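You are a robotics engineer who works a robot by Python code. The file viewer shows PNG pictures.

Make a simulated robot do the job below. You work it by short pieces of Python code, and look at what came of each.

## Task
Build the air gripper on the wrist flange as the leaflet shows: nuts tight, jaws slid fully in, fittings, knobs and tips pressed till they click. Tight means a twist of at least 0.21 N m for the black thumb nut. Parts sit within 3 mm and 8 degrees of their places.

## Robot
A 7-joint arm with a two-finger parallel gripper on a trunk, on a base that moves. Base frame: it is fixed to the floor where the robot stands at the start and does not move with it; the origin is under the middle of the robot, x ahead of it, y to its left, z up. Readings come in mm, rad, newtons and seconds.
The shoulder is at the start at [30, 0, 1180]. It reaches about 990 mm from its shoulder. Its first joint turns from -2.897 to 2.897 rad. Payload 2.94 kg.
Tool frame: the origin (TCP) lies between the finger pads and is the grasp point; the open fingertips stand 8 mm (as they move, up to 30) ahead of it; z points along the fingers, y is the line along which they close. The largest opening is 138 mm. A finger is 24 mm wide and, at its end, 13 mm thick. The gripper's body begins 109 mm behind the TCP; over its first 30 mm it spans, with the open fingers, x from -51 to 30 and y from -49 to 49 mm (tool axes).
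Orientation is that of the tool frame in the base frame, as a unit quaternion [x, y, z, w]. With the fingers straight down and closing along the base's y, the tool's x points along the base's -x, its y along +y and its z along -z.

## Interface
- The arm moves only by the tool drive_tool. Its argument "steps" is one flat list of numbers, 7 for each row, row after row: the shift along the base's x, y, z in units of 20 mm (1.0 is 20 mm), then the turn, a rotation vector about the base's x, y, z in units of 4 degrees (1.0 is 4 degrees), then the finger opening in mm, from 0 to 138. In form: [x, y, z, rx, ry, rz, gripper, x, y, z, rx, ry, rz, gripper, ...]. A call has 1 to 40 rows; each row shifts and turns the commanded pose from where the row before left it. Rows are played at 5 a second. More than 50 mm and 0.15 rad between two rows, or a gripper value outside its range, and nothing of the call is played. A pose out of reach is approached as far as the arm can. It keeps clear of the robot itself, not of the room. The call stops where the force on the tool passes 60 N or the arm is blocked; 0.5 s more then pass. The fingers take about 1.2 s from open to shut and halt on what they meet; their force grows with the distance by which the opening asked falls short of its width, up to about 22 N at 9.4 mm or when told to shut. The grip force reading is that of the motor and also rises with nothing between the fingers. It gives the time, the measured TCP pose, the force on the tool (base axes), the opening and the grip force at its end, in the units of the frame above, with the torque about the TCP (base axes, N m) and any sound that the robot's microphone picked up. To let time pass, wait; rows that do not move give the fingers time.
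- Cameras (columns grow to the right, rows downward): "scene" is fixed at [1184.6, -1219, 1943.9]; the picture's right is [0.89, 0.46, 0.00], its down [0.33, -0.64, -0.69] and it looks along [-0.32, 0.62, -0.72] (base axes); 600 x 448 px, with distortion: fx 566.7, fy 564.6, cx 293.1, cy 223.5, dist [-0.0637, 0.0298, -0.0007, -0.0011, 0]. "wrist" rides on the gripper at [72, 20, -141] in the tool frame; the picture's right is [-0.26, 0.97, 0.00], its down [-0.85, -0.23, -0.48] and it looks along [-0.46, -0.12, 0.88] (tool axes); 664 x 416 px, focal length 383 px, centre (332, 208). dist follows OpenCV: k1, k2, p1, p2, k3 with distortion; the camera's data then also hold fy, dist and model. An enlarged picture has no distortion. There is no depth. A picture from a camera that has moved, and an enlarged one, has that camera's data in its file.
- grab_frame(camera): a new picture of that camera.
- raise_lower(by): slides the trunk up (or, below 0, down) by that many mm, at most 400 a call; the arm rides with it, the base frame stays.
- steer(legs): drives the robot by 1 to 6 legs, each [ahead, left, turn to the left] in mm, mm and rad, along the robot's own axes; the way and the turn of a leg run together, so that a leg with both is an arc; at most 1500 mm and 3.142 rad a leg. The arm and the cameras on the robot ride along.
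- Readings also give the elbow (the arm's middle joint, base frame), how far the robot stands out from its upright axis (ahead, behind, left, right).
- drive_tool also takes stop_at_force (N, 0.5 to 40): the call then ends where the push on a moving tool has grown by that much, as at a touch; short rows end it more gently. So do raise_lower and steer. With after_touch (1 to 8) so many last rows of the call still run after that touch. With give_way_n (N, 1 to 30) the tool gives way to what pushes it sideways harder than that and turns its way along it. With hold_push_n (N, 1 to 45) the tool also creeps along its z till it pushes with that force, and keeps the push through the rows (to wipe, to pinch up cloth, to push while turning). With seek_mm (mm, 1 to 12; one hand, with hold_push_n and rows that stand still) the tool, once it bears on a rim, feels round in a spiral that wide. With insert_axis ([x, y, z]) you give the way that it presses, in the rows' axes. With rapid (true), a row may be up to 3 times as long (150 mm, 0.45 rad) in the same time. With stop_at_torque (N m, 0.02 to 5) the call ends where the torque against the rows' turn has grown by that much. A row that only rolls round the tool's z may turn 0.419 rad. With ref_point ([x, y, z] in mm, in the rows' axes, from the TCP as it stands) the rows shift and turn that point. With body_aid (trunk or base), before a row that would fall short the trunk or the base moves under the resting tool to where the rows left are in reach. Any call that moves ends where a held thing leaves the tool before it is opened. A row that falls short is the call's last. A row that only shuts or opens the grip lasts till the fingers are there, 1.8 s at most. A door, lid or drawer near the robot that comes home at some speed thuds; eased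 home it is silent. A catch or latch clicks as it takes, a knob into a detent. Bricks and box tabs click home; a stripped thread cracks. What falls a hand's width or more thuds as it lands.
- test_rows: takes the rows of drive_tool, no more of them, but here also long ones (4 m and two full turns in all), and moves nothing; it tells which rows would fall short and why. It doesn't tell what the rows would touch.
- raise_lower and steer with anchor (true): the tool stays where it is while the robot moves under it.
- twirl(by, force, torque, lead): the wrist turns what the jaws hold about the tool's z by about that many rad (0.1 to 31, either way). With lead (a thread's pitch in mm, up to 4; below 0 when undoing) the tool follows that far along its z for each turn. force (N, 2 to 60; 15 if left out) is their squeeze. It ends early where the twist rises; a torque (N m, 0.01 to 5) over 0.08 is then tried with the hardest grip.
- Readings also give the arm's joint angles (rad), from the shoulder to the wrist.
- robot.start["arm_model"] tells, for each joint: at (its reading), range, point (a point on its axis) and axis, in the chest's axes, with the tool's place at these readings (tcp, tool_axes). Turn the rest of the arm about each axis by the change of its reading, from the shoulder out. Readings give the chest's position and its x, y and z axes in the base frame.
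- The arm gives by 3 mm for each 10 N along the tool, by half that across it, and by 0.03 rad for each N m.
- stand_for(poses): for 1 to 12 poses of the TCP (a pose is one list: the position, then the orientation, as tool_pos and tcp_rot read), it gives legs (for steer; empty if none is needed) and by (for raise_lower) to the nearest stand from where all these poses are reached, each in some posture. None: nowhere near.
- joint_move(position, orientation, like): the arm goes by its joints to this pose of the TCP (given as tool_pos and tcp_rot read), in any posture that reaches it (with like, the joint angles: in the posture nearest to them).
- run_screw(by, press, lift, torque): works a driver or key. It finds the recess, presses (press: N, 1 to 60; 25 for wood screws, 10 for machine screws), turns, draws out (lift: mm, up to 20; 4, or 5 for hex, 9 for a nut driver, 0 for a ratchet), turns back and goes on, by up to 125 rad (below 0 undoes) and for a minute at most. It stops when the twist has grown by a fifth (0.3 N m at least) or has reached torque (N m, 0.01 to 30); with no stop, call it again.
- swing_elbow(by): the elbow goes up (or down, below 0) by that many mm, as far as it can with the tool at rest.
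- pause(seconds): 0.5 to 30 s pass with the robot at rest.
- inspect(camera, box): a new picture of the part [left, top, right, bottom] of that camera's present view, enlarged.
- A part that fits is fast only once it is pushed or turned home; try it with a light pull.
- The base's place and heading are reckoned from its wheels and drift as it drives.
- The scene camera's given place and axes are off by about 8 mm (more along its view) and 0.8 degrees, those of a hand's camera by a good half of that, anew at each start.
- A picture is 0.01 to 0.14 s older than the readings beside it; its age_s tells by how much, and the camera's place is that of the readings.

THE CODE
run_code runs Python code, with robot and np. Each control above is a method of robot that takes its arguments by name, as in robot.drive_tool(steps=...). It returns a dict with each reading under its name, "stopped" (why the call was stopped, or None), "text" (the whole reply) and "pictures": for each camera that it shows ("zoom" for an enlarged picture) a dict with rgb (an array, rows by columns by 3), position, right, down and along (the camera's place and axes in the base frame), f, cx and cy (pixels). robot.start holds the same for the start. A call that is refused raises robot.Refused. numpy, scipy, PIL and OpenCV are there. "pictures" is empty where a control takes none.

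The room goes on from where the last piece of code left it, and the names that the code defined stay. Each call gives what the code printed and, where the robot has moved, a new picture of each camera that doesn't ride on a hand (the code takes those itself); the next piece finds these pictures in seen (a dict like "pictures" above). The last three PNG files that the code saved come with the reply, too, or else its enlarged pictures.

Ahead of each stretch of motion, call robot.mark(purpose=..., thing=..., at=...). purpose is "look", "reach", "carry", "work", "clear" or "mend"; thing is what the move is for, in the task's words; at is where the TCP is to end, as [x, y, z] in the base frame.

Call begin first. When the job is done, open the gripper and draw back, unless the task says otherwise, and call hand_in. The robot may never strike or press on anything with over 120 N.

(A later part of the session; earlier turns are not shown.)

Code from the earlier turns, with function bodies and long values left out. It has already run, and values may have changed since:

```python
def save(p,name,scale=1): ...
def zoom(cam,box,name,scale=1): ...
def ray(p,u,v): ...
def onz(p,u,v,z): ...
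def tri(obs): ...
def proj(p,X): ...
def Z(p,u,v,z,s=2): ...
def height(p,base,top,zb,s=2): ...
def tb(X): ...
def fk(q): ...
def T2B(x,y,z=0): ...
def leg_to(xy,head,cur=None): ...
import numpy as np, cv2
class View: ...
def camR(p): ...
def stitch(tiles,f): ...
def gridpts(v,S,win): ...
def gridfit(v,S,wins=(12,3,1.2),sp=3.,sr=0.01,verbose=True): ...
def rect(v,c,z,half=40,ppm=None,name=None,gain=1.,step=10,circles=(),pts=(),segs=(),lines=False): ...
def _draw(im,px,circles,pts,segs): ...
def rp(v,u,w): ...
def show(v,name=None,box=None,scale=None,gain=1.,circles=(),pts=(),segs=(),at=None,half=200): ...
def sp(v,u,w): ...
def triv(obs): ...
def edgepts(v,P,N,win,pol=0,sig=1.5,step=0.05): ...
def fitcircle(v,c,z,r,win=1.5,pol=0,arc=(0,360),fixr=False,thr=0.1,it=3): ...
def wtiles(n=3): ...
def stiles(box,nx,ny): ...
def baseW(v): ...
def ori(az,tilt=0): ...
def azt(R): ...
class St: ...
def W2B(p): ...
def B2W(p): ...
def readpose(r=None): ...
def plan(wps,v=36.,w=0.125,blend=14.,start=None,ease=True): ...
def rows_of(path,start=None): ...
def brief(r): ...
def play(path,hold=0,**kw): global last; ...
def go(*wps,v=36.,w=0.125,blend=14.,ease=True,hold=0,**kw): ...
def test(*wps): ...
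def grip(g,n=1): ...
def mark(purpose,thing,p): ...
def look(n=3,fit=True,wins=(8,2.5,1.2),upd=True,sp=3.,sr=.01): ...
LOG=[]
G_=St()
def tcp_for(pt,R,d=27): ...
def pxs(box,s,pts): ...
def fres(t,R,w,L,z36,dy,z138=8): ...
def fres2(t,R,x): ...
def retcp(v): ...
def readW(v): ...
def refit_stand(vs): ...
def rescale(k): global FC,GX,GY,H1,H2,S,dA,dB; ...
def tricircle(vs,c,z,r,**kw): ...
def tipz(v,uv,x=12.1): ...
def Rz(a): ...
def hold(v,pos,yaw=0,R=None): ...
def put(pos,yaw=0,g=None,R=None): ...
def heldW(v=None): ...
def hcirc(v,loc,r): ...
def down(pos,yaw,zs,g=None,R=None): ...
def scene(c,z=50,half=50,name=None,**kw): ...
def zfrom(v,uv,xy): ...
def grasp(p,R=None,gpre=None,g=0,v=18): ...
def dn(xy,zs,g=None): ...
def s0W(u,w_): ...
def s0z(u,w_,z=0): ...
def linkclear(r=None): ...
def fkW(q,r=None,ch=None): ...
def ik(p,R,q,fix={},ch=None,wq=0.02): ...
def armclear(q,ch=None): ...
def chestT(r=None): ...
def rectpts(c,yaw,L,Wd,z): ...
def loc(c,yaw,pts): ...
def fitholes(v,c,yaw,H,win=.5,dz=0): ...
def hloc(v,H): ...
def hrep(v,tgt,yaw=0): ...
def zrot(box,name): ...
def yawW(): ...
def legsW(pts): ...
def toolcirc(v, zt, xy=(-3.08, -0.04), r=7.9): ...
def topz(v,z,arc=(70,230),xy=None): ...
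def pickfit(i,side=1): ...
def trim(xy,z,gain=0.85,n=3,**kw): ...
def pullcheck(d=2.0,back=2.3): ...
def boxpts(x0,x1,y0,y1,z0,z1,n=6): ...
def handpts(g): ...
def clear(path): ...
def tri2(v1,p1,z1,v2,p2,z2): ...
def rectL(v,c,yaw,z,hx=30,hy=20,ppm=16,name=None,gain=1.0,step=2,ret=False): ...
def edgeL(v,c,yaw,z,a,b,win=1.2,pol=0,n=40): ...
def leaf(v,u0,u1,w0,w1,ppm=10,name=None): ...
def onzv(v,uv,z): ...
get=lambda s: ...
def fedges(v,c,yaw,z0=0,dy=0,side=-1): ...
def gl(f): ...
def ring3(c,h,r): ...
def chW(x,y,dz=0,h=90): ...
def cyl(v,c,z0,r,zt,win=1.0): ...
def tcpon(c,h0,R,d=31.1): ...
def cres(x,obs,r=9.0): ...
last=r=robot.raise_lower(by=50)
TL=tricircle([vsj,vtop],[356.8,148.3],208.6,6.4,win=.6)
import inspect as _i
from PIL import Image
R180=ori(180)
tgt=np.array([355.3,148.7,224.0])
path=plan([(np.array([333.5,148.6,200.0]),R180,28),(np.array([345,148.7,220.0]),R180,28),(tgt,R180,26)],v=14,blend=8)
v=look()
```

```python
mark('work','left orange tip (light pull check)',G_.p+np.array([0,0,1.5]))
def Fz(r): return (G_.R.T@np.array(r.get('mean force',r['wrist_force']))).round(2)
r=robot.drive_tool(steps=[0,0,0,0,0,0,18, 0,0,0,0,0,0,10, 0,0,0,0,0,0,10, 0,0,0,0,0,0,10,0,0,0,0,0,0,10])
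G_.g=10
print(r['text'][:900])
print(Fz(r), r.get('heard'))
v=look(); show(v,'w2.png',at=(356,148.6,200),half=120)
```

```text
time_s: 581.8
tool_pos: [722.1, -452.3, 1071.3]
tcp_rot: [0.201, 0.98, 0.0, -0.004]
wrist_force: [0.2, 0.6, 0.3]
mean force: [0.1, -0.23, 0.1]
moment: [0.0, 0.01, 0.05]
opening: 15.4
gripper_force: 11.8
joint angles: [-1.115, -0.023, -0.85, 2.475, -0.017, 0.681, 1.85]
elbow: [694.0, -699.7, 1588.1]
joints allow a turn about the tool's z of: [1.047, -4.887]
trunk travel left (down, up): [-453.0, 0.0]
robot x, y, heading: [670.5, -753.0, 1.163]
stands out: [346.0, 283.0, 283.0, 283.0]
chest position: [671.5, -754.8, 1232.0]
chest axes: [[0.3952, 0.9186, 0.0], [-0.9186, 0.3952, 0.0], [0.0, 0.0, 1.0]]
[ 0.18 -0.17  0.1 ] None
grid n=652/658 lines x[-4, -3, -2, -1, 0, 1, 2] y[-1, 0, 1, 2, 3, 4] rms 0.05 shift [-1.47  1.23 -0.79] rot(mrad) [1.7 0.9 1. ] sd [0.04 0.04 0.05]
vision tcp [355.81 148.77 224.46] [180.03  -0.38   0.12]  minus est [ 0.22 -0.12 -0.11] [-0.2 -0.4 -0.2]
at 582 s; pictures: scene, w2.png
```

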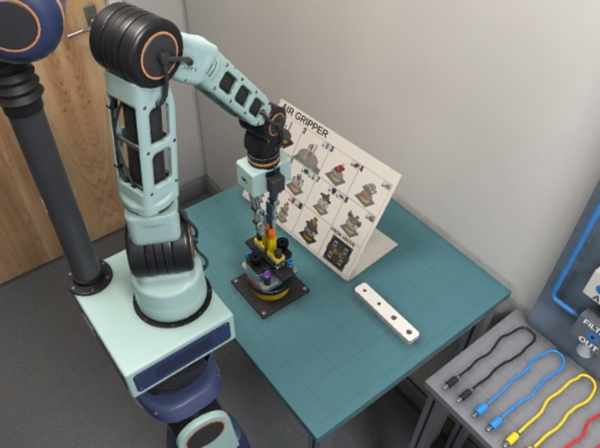

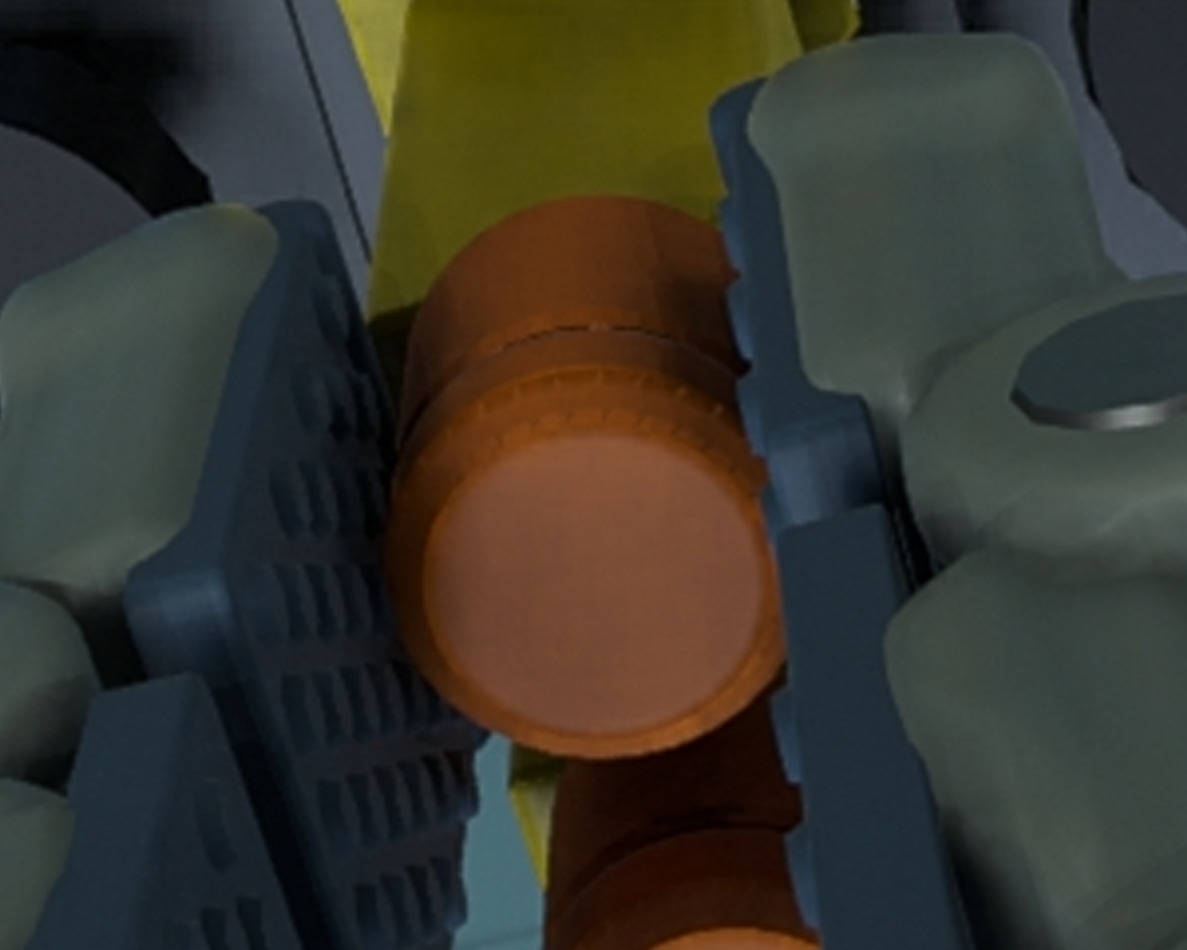

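```python
tot=0
for dz in (1.0,0.6,0.5,0.5):
    r=robot.drive_tool(steps=[0,0,dz/20,0,0,0,10]+[0,0,0,0,0,0,10]*2)
    tot+=dz
    F=Fz(r)
    print(tot,r['tool_pos'],F,r.get('heard'),r['stopped'])
    if r.get('heard') or F[2]<-3.0: break
last=r
v=look(); show(v,'w3.png',at=(356,148.6,195),half=150)
print(cyl(v,(356.1,148.7),189.8,8,18.7))
```

```text
1.0 [722.1, -454.4, 1072.2] [ 0.04 -0.25 -1.35] None None
1.6 [721.8, -454.3, 1072.3] [-0.41 -0.23 -3.08] None None
grid n=654/657 lines x[-4, -3, -2, -1, 0, 1, 2] y[-1, 0, 1, 2, 3, 4] rms 0.04 shift [-0.68 -0.36 -0.14] rot(mrad) [ 2.2  1.9 -1.5] sd [0.04 0.04 0.05]
vision tcp [355.69 148.7  225.56] [180.04  -0.34   0.11]  minus est [-0.12 -0.07  1.09] [-0.2 -0.5  0.1]
bottom (array([356.57, 148.49, 190.1 ,   8.  ]), (31, 37)) top (array([356.48, 148.63, 208.5 ,   8.  ]), (36, 37))
((array([356.56676042, 148.49377151, 190.1       ,   8.        ]), 31, 37), (array([356.47974798, 148.62876213, 208.5       ,   8.        ]), 36, 37))
at 583 s; pictures: scene, w3.png
```

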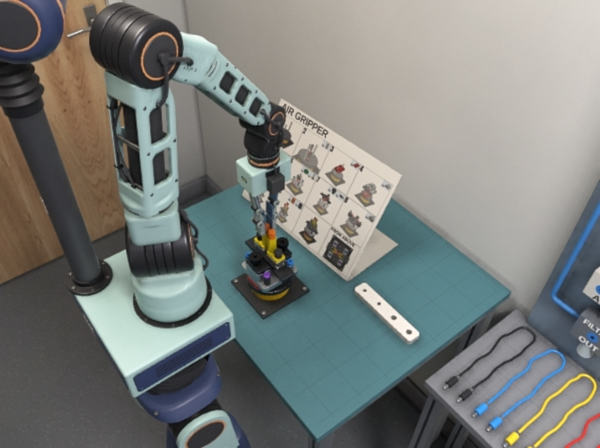

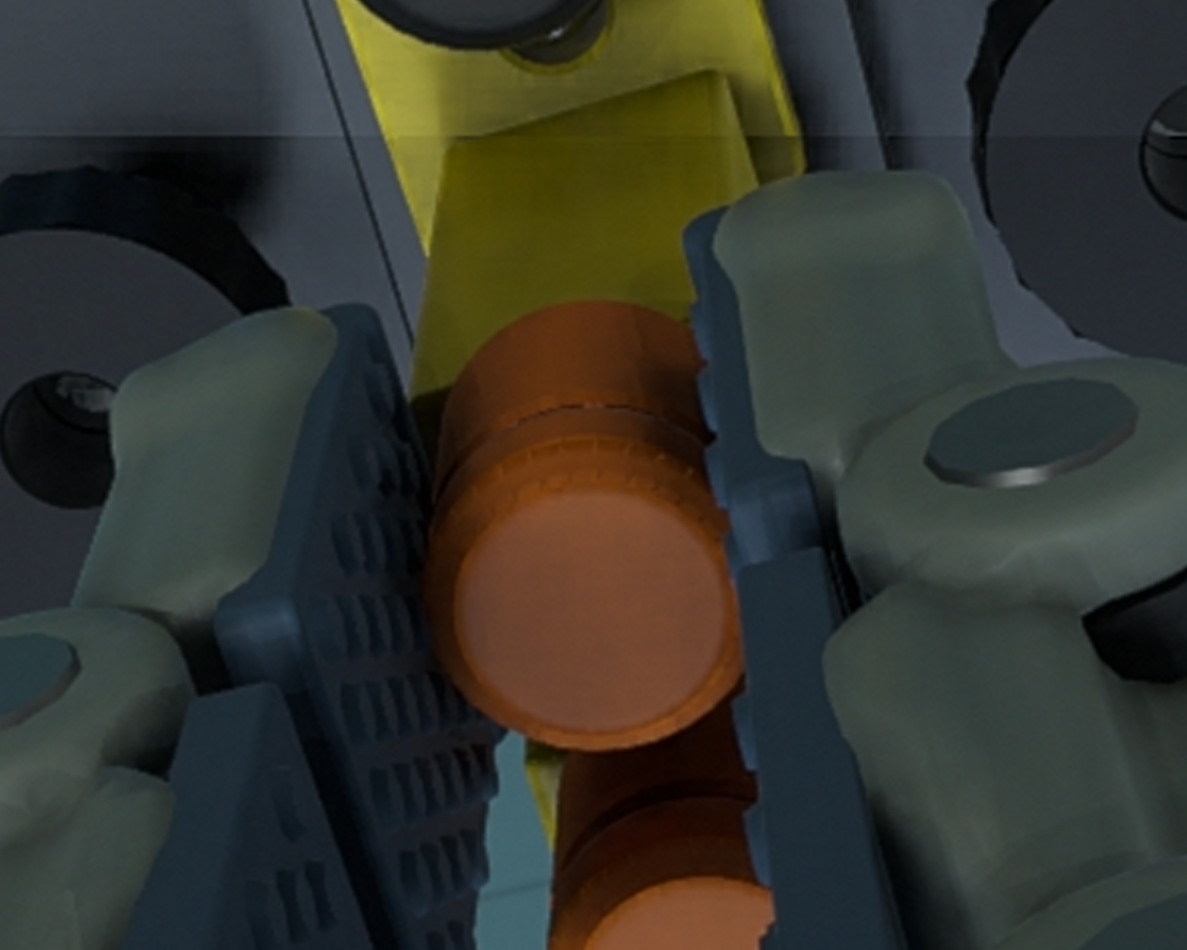

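```python
print(len(LOG), type(LOG[-1]))
def _r(e):
    if isinstance(e,dict): return e
    for x in e:
        if isinstance(x,dict): return x
for e in LOG[-70:]:
    d=_r(e)
    if d is None: print(e); continue
    print(d.get('time_s'),d.get('tool_pos'),'mF',d.get('mean force'),'F',d.get('wrist_force'),'op',d.get('opening'),d.get('heard'),d.get('stopped'))
```

```text
158 <class 'tuple'>
333.3 [748.0, -424.4, 1014.8] mF None F [-0.1, 0.5, -0.2] op 29.1 None stopped in row 9: the force on the tool changed by as much as was asked; the commanded pose now lies on the row's line, as far along as the tool got
338.0 [746.5, -423.7, 1014.2] mF None F [2.4, -1.6, 0.7] op 29.1 None None
340.6 [746.5, -422.6, 1014.7] mF None F [0.1, 0.2, -0.6] op 37.1 None None
425.1 [882.2, -440.0, 924.8] mF None F [-0.3, 0.3, 0.9] op 37.8 None None
427.0 [880.0, -438.2, 895.4] mF [0.06, -0.48, 0.69] F [-0.4, -0.9, 1.0] op 24.3 None None
432.1 [789.6, -485.5, 1012.2] mF [-0.17, 0.27, -1.86] F [-0.3, -0.3, -1.8] op 24.3 None None
434.2 [788.1, -481.6, 1008.4] mF None F [0.6, -0.1, 0.2] op 24.3 None stopped in row 8: the force on the tool changed by as much as was asked; the commanded pose now lies on the row's line, as far along as the tool got
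437.9 [757.7, -468.6, 1009.8] mF None F [7.4, -2.7, 0.2] op 24.3 None None
438.9 [756.3, -469.8, 1008.3] mF [0.46, -0.25, 0.08] F [0.8, -0.4, -0.1] op 30.3 None None
442.4 [493.7, -465.7, 923.8] mF None F [-0.9, -0.3, 0.2] op 35.6 None None
444.3 [498.9, -468.5, 894.9] mF [0.0, 0.28, 0.27] F [-0.5, -0.6, 0.0] op 24.1 None None
449.1 [674.1, -430.5, 1012.9] mF [0.29, 0.31, -2.17] F [-0.4, 0.0, -0.5] op 24.1 None None
450.0 [673.8, -433.2, 1010.9] mF None F [1.6, -0.1, -2.3] op 24.1 None None
451.3 [673.7, -433.6, 1009.5] mF None F [-0.3, 0.2, -0.4] op 24.1 None stopped in row 4: the force on the tool changed by as much as was asked; the commanded pose now lies on the row's line, as far along as the tool got
455.3 [704.3, -447.6, 1008.8] mF None F [-7.6, 5.1, 0.5] op 24.1 None None
456.0 [705.7, -448.6, 1007.6] mF None F [0.3, -0.5, 0.0] op 30.2 None None
459.5 [566.9, -403.6, 905.6] mF None F [0.5, -0.3, -0.2] op 37.5 None None
461.0 [568.0, -402.8, 880.8] mF [-0.02, 0.1, 0.12] F [0.2, -0.1, -0.5] op 24.2 None None
464.5 [755.7, -469.8, 1040.2] mF [0.17, -0.17, -0.2] F [-0.6, -0.1, -0.5] op 24.2 None None
468.3 [756.2, -469.0, 1019.0] mF None F [0.3, -0.7, 0.0] op 24.2 None stopped in row 16: the force on the tool changed by as much as was asked; the commanded pose now lies on the row's line, as far along as the tool got
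468.9 [756.1, -469.1, 1019.0] mF [-0.03, -0.19, 0.01] F [-0.6, -0.5, 0.1] op 32.3 None None
474.8 [499.7, -377.3, 901.4] mF None F [0.2, 0.0, 0.4] op 37.3 None None
476.6 [498.4, -378.5, 882.0] mF [0.14, 0.08, 0.28] F [0.7, 0.1, -0.3] op 23.9 None None
481.5 [711.0, -448.4, 1045.0] mF [-0.26, 0.3, -0.22] F [-1.4, 0.0, 0.3] op 23.9 None None
482.4 [709.1, -449.2, 1038.2] mF None F [-0.4, -0.8, 0.0] op 23.9 None None
486.1 [709.7, -450.2, 1019.9] mF None F [-0.4, 1.1, 1.0] op 23.9 None stopped in row 16: the force on the tool changed by as much as was asked; the commanded pose now lies on the row's line, as far along as the tool got
486.7 [710.1, -450.0, 1019.9] mF [0.0, 0.0, 0.03] F [-0.9, -0.8, -0.8] op 32.1 None None
488.8 [637.6, -385.4, 902.6] mF None F [-0.3, 0.4, 0.2] op 27.6 None None
490.3 [639.3, -386.4, 883.3] mF [-0.35, -0.35, 0.18] F [0.0, 0.9, 0.3] op 15.7 None None
493.3 [723.0, -455.9, 1090.1] mF [0.26, 0.21, -0.19] F [-0.2, 0.5, 0.1] op 15.7 None None
494.2 [722.6, -453.7, 1085.5] mF None F [-0.6, -0.8, 0.3] op 15.7 None None
497.6 [723.2, -453.9, 1070.0] mF None F [-0.2, -1.3, 13.0] op 15.7 snap None
498.5 [721.6, -454.7, 1070.0] mF None F [0.8, -0.2, -0.5] op 24.7 None None
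505.5 [977.1, -297.1, 901.7] mF None F [0.3, -0.2, -0.2] op 29.1 None None
507.3 [974.4, -299.3, 882.5] mF [-0.05, 0.0, 0.33] F [-0.3, 0.3, -0.3] op 17.8 None None
510.8 [765.9, -472.9, 1043.4] mF [-0.15, 0.57, -0.1] F [0.2, 0.2, 0.3] op 15.5 None None
513.4 [875.9, -495.3, 884.3] mF None F [-0.4, 0.2, 0.7] op 15.5 None None
514.1 [875.3, -495.8, 881.0] mF None F [0.5, -0.1, 0.4] op 15.5 None None
515.1 [875.4, -495.9, 881.1] mF [0.35, 0.08, 0.08] F [-0.2, 0.3, -0.2] op 20.9 None None
515.7 [875.5, -495.9, 881.1] mF [-0.22, -0.3, 0.3] F [0.1, -0.1, -0.6] op 17.5 None None
517.2 [872.7, -495.6, 927.3] mF [-0.42, 0.46, 0.04] F [0.4, -0.8, -0.7] op 17.5 None None
519.7 [764.2, -472.2, 1040.8] mF [-0.2, 0.62, -0.55] F [-0.1, 0.3, -0.6] op 17.5 None None
522.9 [764.5, -472.7, 1027.5] mF None F [-0.1, -2.3, 11.9] op 17.5 snap None
524.2 [763.8, -471.8, 1028.8] mF [-0.18, 0.02, -5.45] F [0.0, -0.7, -6.7] op 17.5 None None
525.3 [763.7, -471.7, 1028.7] mF None F [0.1, 0.5, -0.5] op 26.7 None None
528.1 [1026.0, -387.7, 1047.1] mF None F [-0.5, -0.3, -0.2] op 27.6 None None
531.7 [1169.9, -246.7, 903.5] mF None F [0.5, 0.0, 0.9] op 27.6 None None
533.2 [1168.4, -248.9, 881.7] mF [-0.04, 0.11, -0.28] F [-0.1, -0.8, -0.3] op 16.4 None None
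538.4 [739.1, -463.2, 1089.3] mF [0.26, 0.0, -0.11] F [0.4, 0.2, 0.0] op 15.7 None None
539.3 [741.1, -463.8, 1086.9] mF None F [0.1, 0.0, 0.5] op 15.7 None None
542.7 [740.4, -462.1, 1069.4] mF None F [-1.9, 0.6, 10.6] op 15.7 snap None
544.0 [741.9, -462.2, 1070.8] mF [-0.33, 0.09, -1.24] F [0.2, 0.1, -1.7] op 15.7 None None
544.7 [742.3, -461.9, 1071.1] mF [1.1, -0.73, -5.85] F [1.7, -1.1, -6.6] op 15.7 None None
545.5 [742.0, -460.9, 1070.8] mF None F [0.5, 0.2, -0.4] op 24.6 None None
547.3 [744.7, -436.1, 1109.5] mF None F [-0.2, 0.2, 0.3] op 28.4 None None
555.7 [790.7, -56.3, 956.4] mF None F [-0.2, -0.2, 0.0] op 28.4 None None
557.3 [792.8, -56.3, 896.9] mF None F [0.5, 0.6, -1.7] op 28.4 None None
558.9 [792.0, -56.1, 882.7] mF [0.02, -0.18, 0.03] F [0.4, 0.0, 0.0] op 17.5 None None
564.2 [699.4, -447.6, 1043.0] mF [-0.07, -0.31, -0.42] F [0.2, -0.5, 0.1] op 17.5 None None
565.1 [699.3, -445.1, 1040.1] mF None F [1.0, 0.0, 0.2] op 17.5 None None
568.4 [699.2, -444.4, 1028.0] mF None F [-0.6, 0.4, 1.0] op 17.5 snap stopped in row 14: the force on the tool changed by as much as was asked; the commanded pose now lies on the row's line, as far along as the tool got
569.3 [699.4, -445.9, 1029.9] mF [-0.1, 0.65, -0.54] F [0.2, -0.8, -0.1] op 17.5 pop None
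570.2 [699.9, -446.6, 1039.4] mF None F [0.6, 0.2, 0.4] op 17.5 None None
573.6 [700.3, -445.1, 1027.6] mF [-2.04, -0.89, 16.45] F [-2.0, -0.3, 15.3] op 17.5 snap None
574.9 [700.3, -445.1, 1027.7] mF [-0.73, -0.03, -0.55] F [0.0, -0.2, -0.4] op 17.5 None None
575.6 [698.5, -445.1, 1027.6] mF [-0.14, 0.65, -1.71] F [0.1, 0.1, -1.4] op 17.5 None None
576.7 [698.5, -445.1, 1027.6] mF [-0.05, 0.16, -1.97] F [0.8, -0.6, -2.3] op 17.5 None None
577.6 [698.7, -445.3, 1027.7] mF [-1.43, 1.46, -3.8] F [-0.5, 1.9, -3.6] op 17.5 None None
578.5 [700.6, -444.6, 1026.9] mF None F [0.6, 0.8, -0.7] op 28.1 None None
580.2 [722.0, -452.1, 1071.3] mF None F [-0.1, 0.7, 1.1] op 25.8 None None
at 583 s; pictures: none, as the robot has not moved
```

```python
r=robot.drive_tool(steps=[0,0,0.4/20,0,0,0,10]+[0,0,0,0,0,0,10]*2)
tot+=0.4; last=r
print(tot,r['tool_pos'],Fz(r),r.get('heard'),r['stopped'])
v=look(); show(v,'w3.png',at=(356,148.6,195),half=150)
print(cyl(v,(356.3,148.7),189.8,8,18.7))
```

```text
2.0 [721.8, -454.3, 1072.4] [-0.3  -0.22 -2.6 ] None None
grid n=654/657 lines x[-4, -3, -2, -1, 0, 1, 2] y[-1, 0, 1, 2, 3, 4] rms 0.04 shift [-0.76 -0.38 -0.14] rot(mrad) [ 2.2  1.8 -1.5] sd [0.04 0.04 0.05]
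vision tcp [355.69 148.71 225.56] [180.04  -0.35   0.11]  minus est [0.   0.01 0.  ] [-0.1  0.1 -0. ]
bottom (array([356.57, 148.48, 190.1 ,   8.  ]), (32, 37)) top (array([356.48, 148.64, 208.5 ,   8.  ]), (35, 37))
((array([356.57119731, 148.47519183, 190.1       ,   8.        ]), 32, 37), (array([356.47749239, 148.64265788, 208.5       ,   8.        ]), 35, 37))
at 584 s; pictures: scene, w3.png
```

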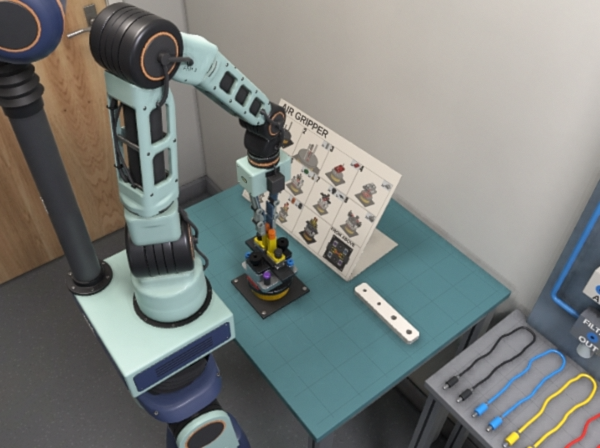

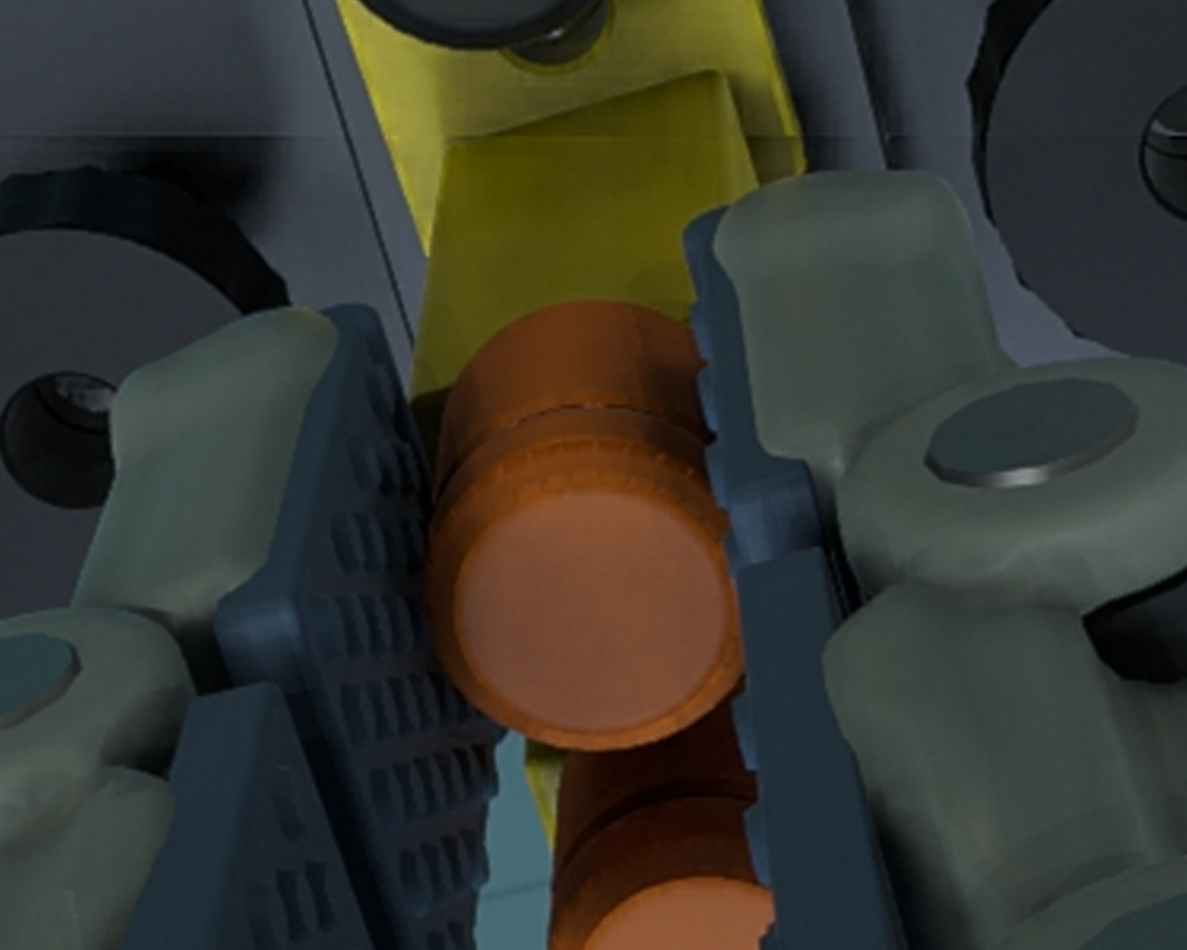

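```python
end=np.array([335.0,135.0,345.0])
p0=G_.p.copy()
path2=plan([(np.array([p0[0]-0.5,p0[1],262.0]),R180,34),(end,R180,60)],v=30,blend=12,start=(p0-np.array([0,0,1.5]),G_.Rt.copy(),28)) if False else None
wps=[(np.array([p0[0]-0.5,p0[1],262.0]),R180,34),(end,R180,60)]
g0=G_.g; G_.g=28; G_.p=p0-np.array([0,0,1.5])
path2=plan(wps,v=30,blend=12)
G_.g=g0; G_.p=p0
pre=[(p0-np.array([0,0,1.5]),G_.Rt.copy(),10),(p0-np.array([0,0,1.5]),G_.Rt.copy(),28),(p0-np.array([0,0,1.5]),G_.Rt.copy(),28)]
path=pre+path2
print([(np.round(p[0],1).tolist(),round(float(p[2]),1)) for p in path])
clear(path)
print(test(path))
```

```text
[([355.7, 148.7, 224.1], 10.0), ([355.7, 148.7, 224.1], 28.0), ([355.7, 148.7, 224.1], 28.0), ([355.6, 148.7, 228.0], 28.6), ([355.5, 148.7, 240.0], 30.5), ([354.7, 148.3, 259.9], 33.7), ([349.5, 144.9, 285.3], 41.3), ([343.4, 140.7, 310.5], 49.2), ([338.7, 137.5, 329.7], 55.2), ([335.9, 135.6, 341.2], 58.8), ([335.0, 135.0, 345.0], 60.0)]
min leaflet 200 (row 1 of 11) wall 433
Traceback (most recent call last):
  File "code196", line 12, in <module>
    print(test(path))
          ~~~~^^^^^^
ValueError: setting an array element with a sequence. The requested array has an inhomogeneous shape after 1 dimensions. The detected shape was (3,) + inhomogeneous part.
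at 584 s; pictures: none, as the robot has not moved
```

```python
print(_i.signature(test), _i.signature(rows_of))
rows=rows_of(path)
print(np.round(np.array(rows).reshape(-1,7),3))
t=robot.test_rows(steps=list(np.array(rows,float).ravel()))
print(t['text'])
```

```text
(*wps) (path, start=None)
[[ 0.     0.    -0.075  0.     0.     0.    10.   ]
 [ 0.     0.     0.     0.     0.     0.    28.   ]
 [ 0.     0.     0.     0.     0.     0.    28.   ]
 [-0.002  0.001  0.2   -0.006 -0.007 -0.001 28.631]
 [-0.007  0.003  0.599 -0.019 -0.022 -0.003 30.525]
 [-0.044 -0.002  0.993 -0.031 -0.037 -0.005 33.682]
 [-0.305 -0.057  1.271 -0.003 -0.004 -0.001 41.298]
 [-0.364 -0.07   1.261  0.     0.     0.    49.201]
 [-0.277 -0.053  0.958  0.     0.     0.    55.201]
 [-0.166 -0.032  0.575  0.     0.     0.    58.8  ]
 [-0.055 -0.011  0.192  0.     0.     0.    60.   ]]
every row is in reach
at 584 s; pictures: scene
```

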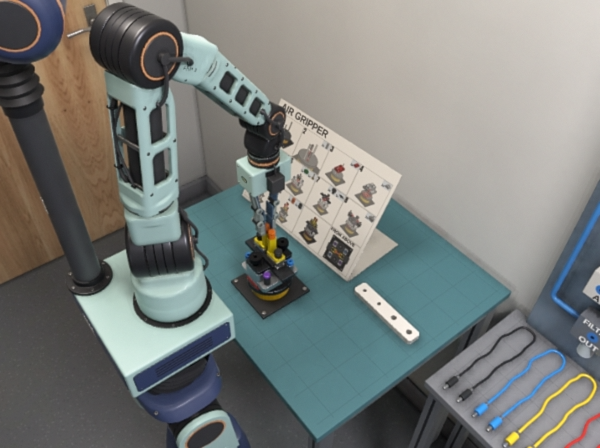

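```python
mark('clear','air gripper',end)
r=play(path,hold=1)
print(r.get('heard'))
v=look()
show(v,'w4.png')
show(v,'w5.png',at=(367,147.4,150),half=170,gain=1.5)
scene((367,147.4),110,130,'s5.png',gain=1.3)
```

```text
t 587.3 read [336.9 134.6 345.6] [180.05  -0.2   -0.16] F [-0.7 -0.1 -0.1] M [-0.03 -0.    0.03] open 60.0 gf 0.0 q [-1.126, -0.333, -0.632, 2.29, -0.211, 1.136, 2.183] elb [ 523. -141.  736.] stop: None {"joints allow a turn about the tool's z of": [0.873, -6.283]}
None
grid n=826/829 lines x[-4, -3, -2, -1, 0, 1, 2] y[-1, 0, 1, 2, 3, 4, 5] rms 0.04 shift [-1.5  -0.16  0.2 ] rot(mrad) [0.4 0.9 0.5] sd [0.06 0.05 0.05]
vision tcp [334.16 135.13 345.45] [180.03  -0.1   -0.01]  minus est [-0.84  0.13  0.45] [-0.3  1.7  0.5]
at 587 s; pictures: scene, w4.png, w5.png, s5.png
```

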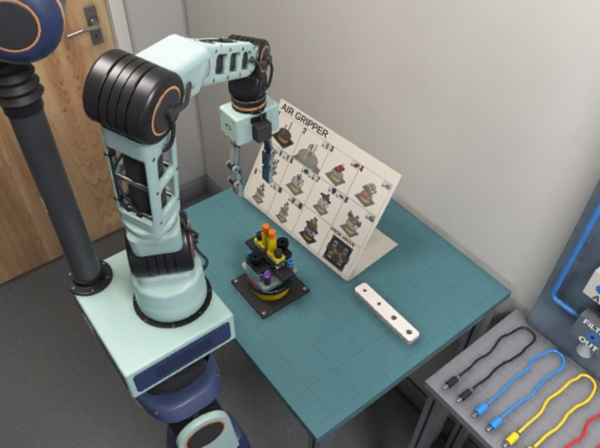

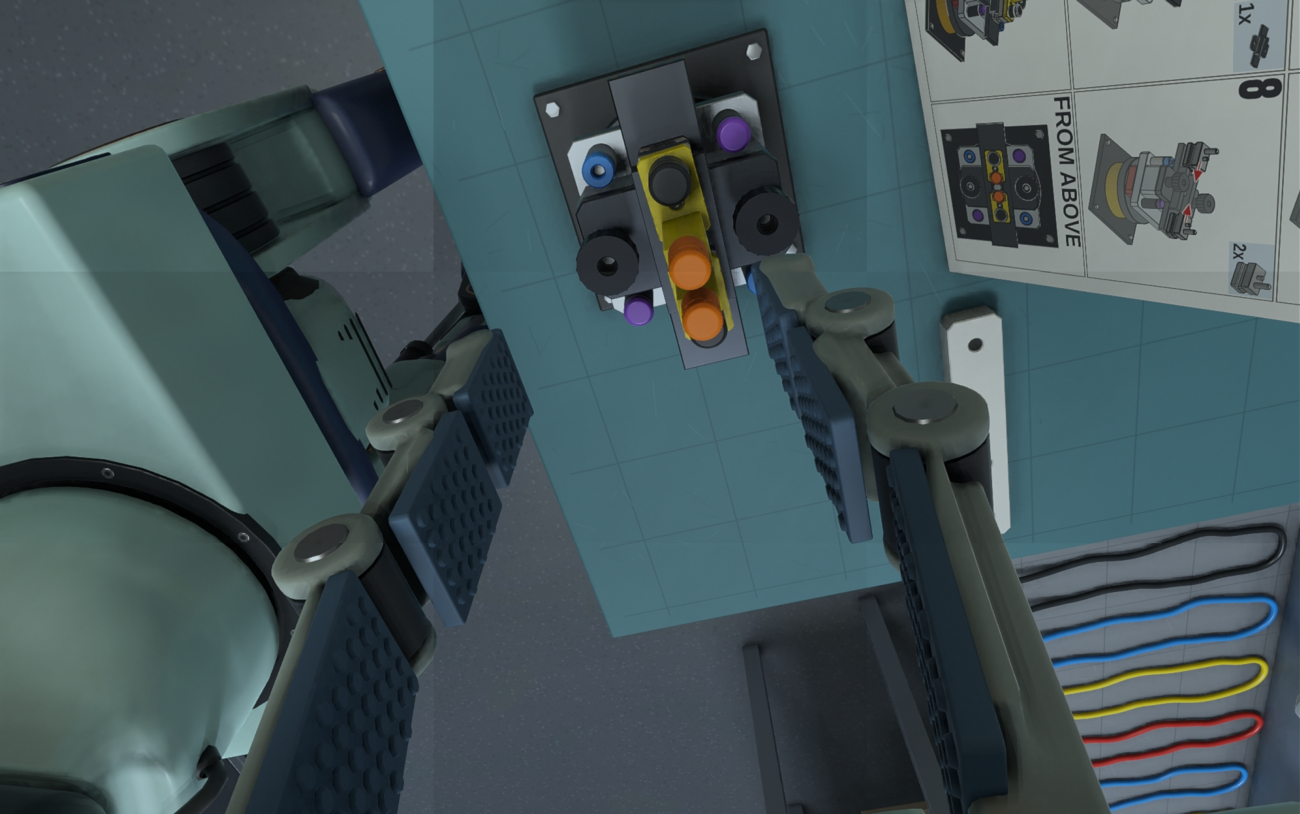

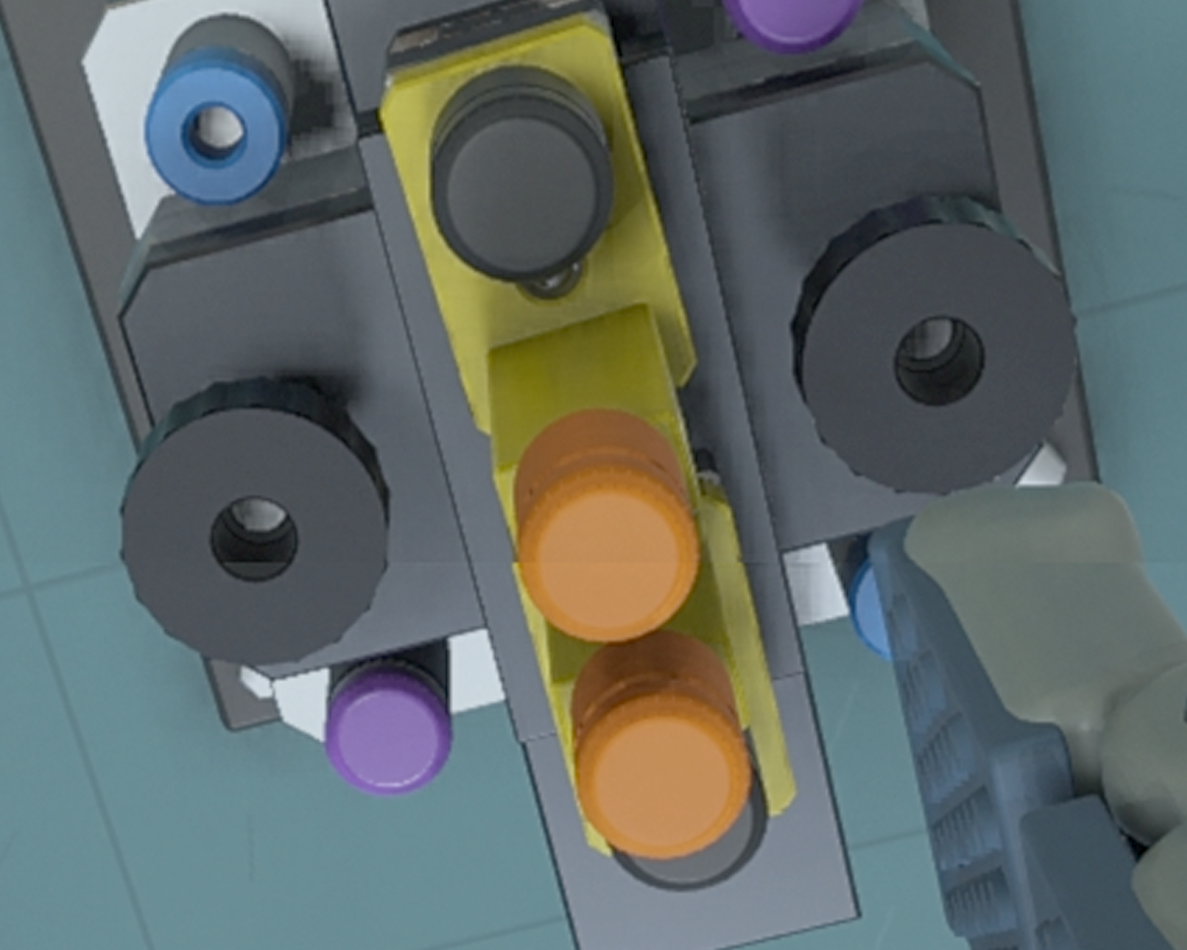

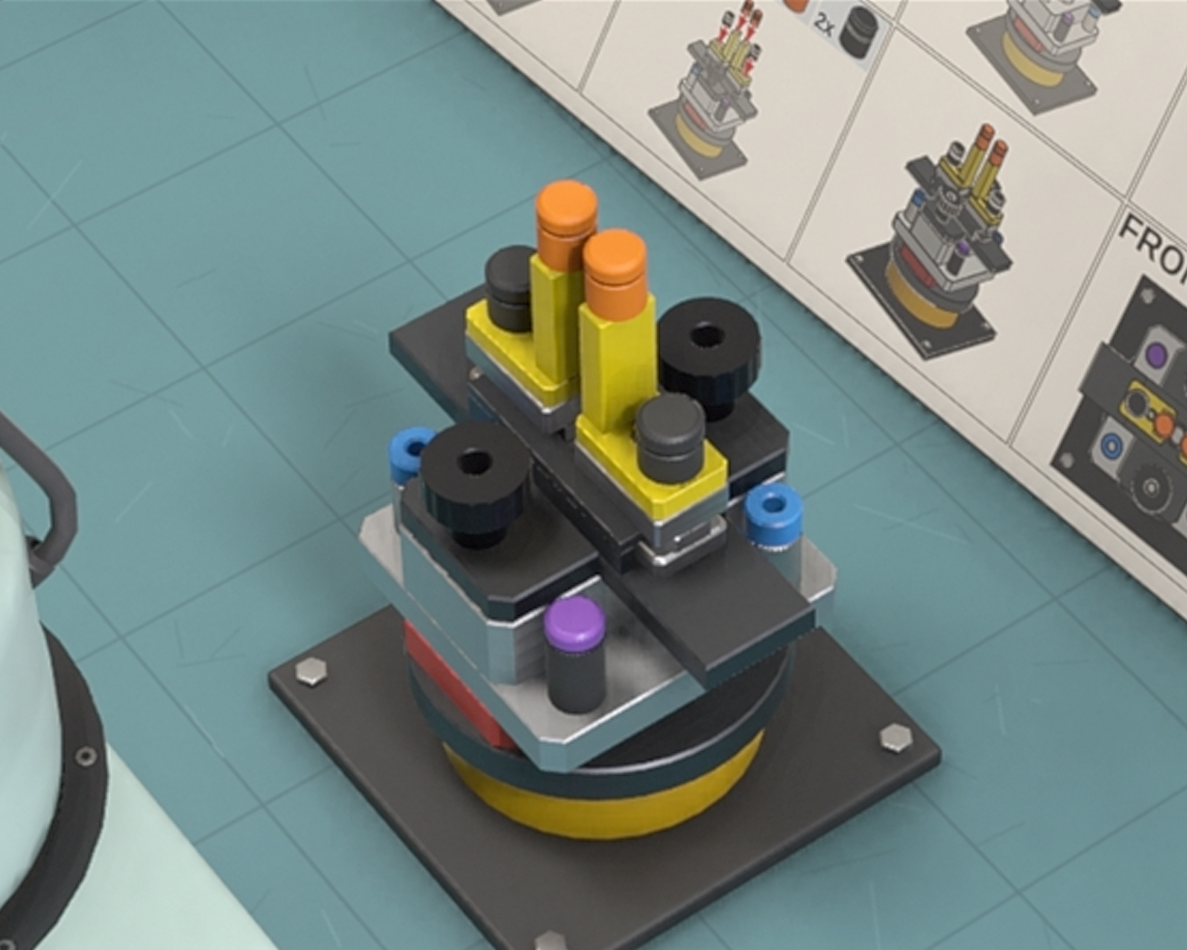

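```python
for c in ((356.3,148.6),(377.9,148.35)):
    cyl(v,c,189.8,8,18.7)
z=robot.inspect(camera='scene',box=[235,90,415,290])
Image.fromarray(np.asarray(z['pictures']['zoom']['rgb']).astype('uint8')).resize((1100,int(1100*z['pictures']['zoom']['rgb'].shape[0]/z['pictures']['zoom']['rgb'].shape[1])),Image.LANCZOS).save('lf.png')
z=robot.inspect(camera='wrist',box=[470,50,560,140])
im=Image.fromarray(np.asarray(z['pictures']['zoom']['rgb']).astype('uint8')); im=im.rotate(90,expand=True); im.resize((900,int(900*im.size[1]/im.size[0])),Image.LANCZOS).save('lf2.png')
scene((367,147.4),150,60,'s6.png',gain=1.6)
```

```text
bottom (array([356.33, 148.45, 190.1 ,   8.  ]), (35, 37)) top (array([356.28, 148.51, 208.5 ,   8.  ]), (36, 37))
bottom (array([378.43, 148.6 , 190.1 ,   8.  ]), (26, 37)) top (array([378.12, 148.34, 208.5 ,   8.  ]), (33, 37))
at 587 s; pictures: lf.png, lf2.png, s6.png
```

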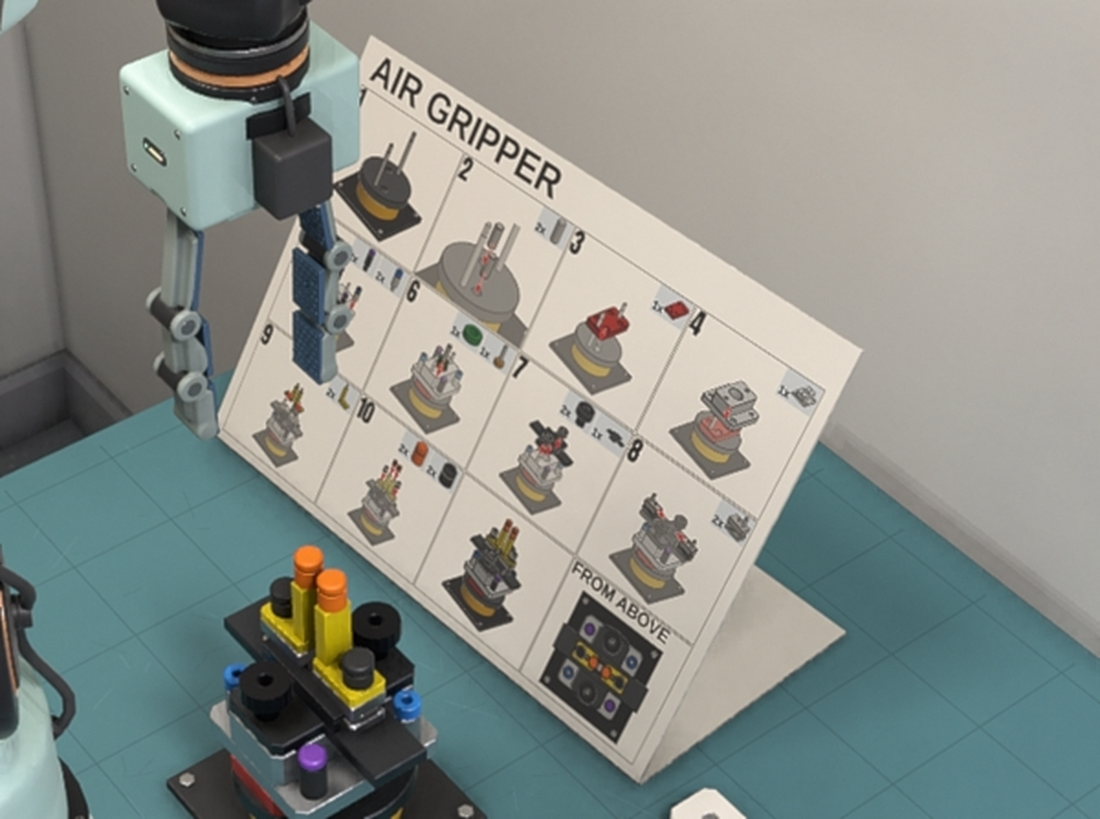

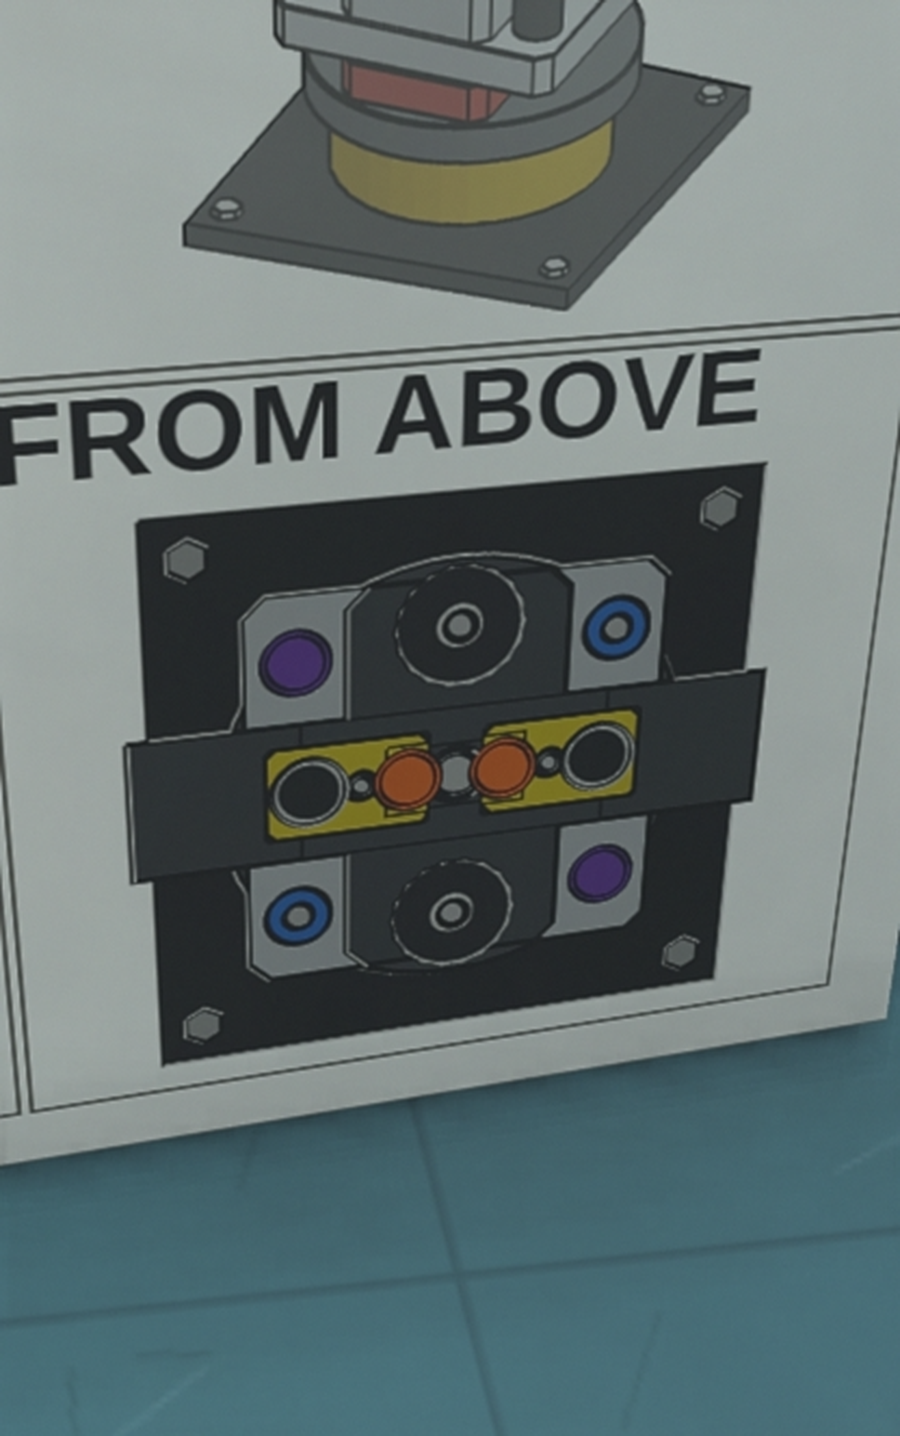

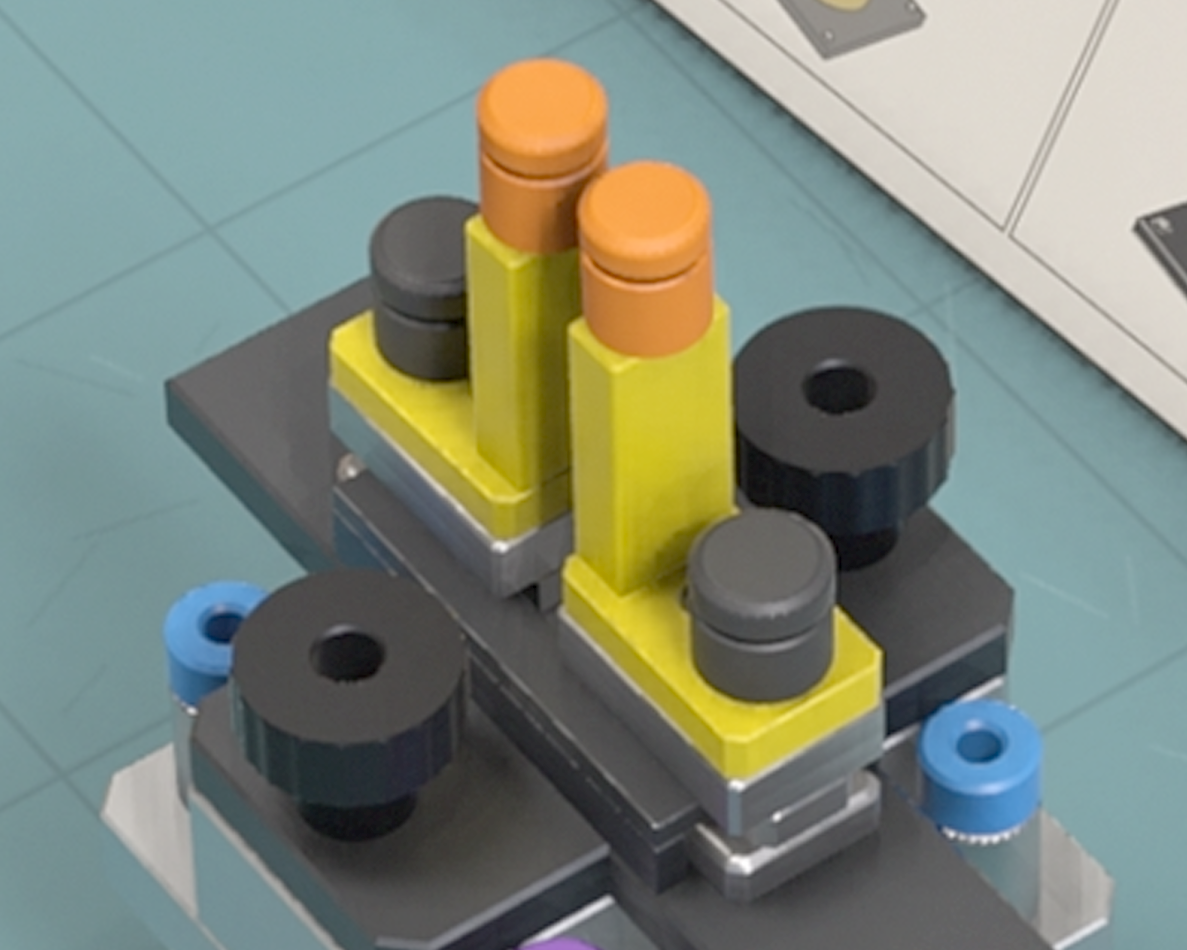

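Request:
hand_in()

```text
Handed in.
```

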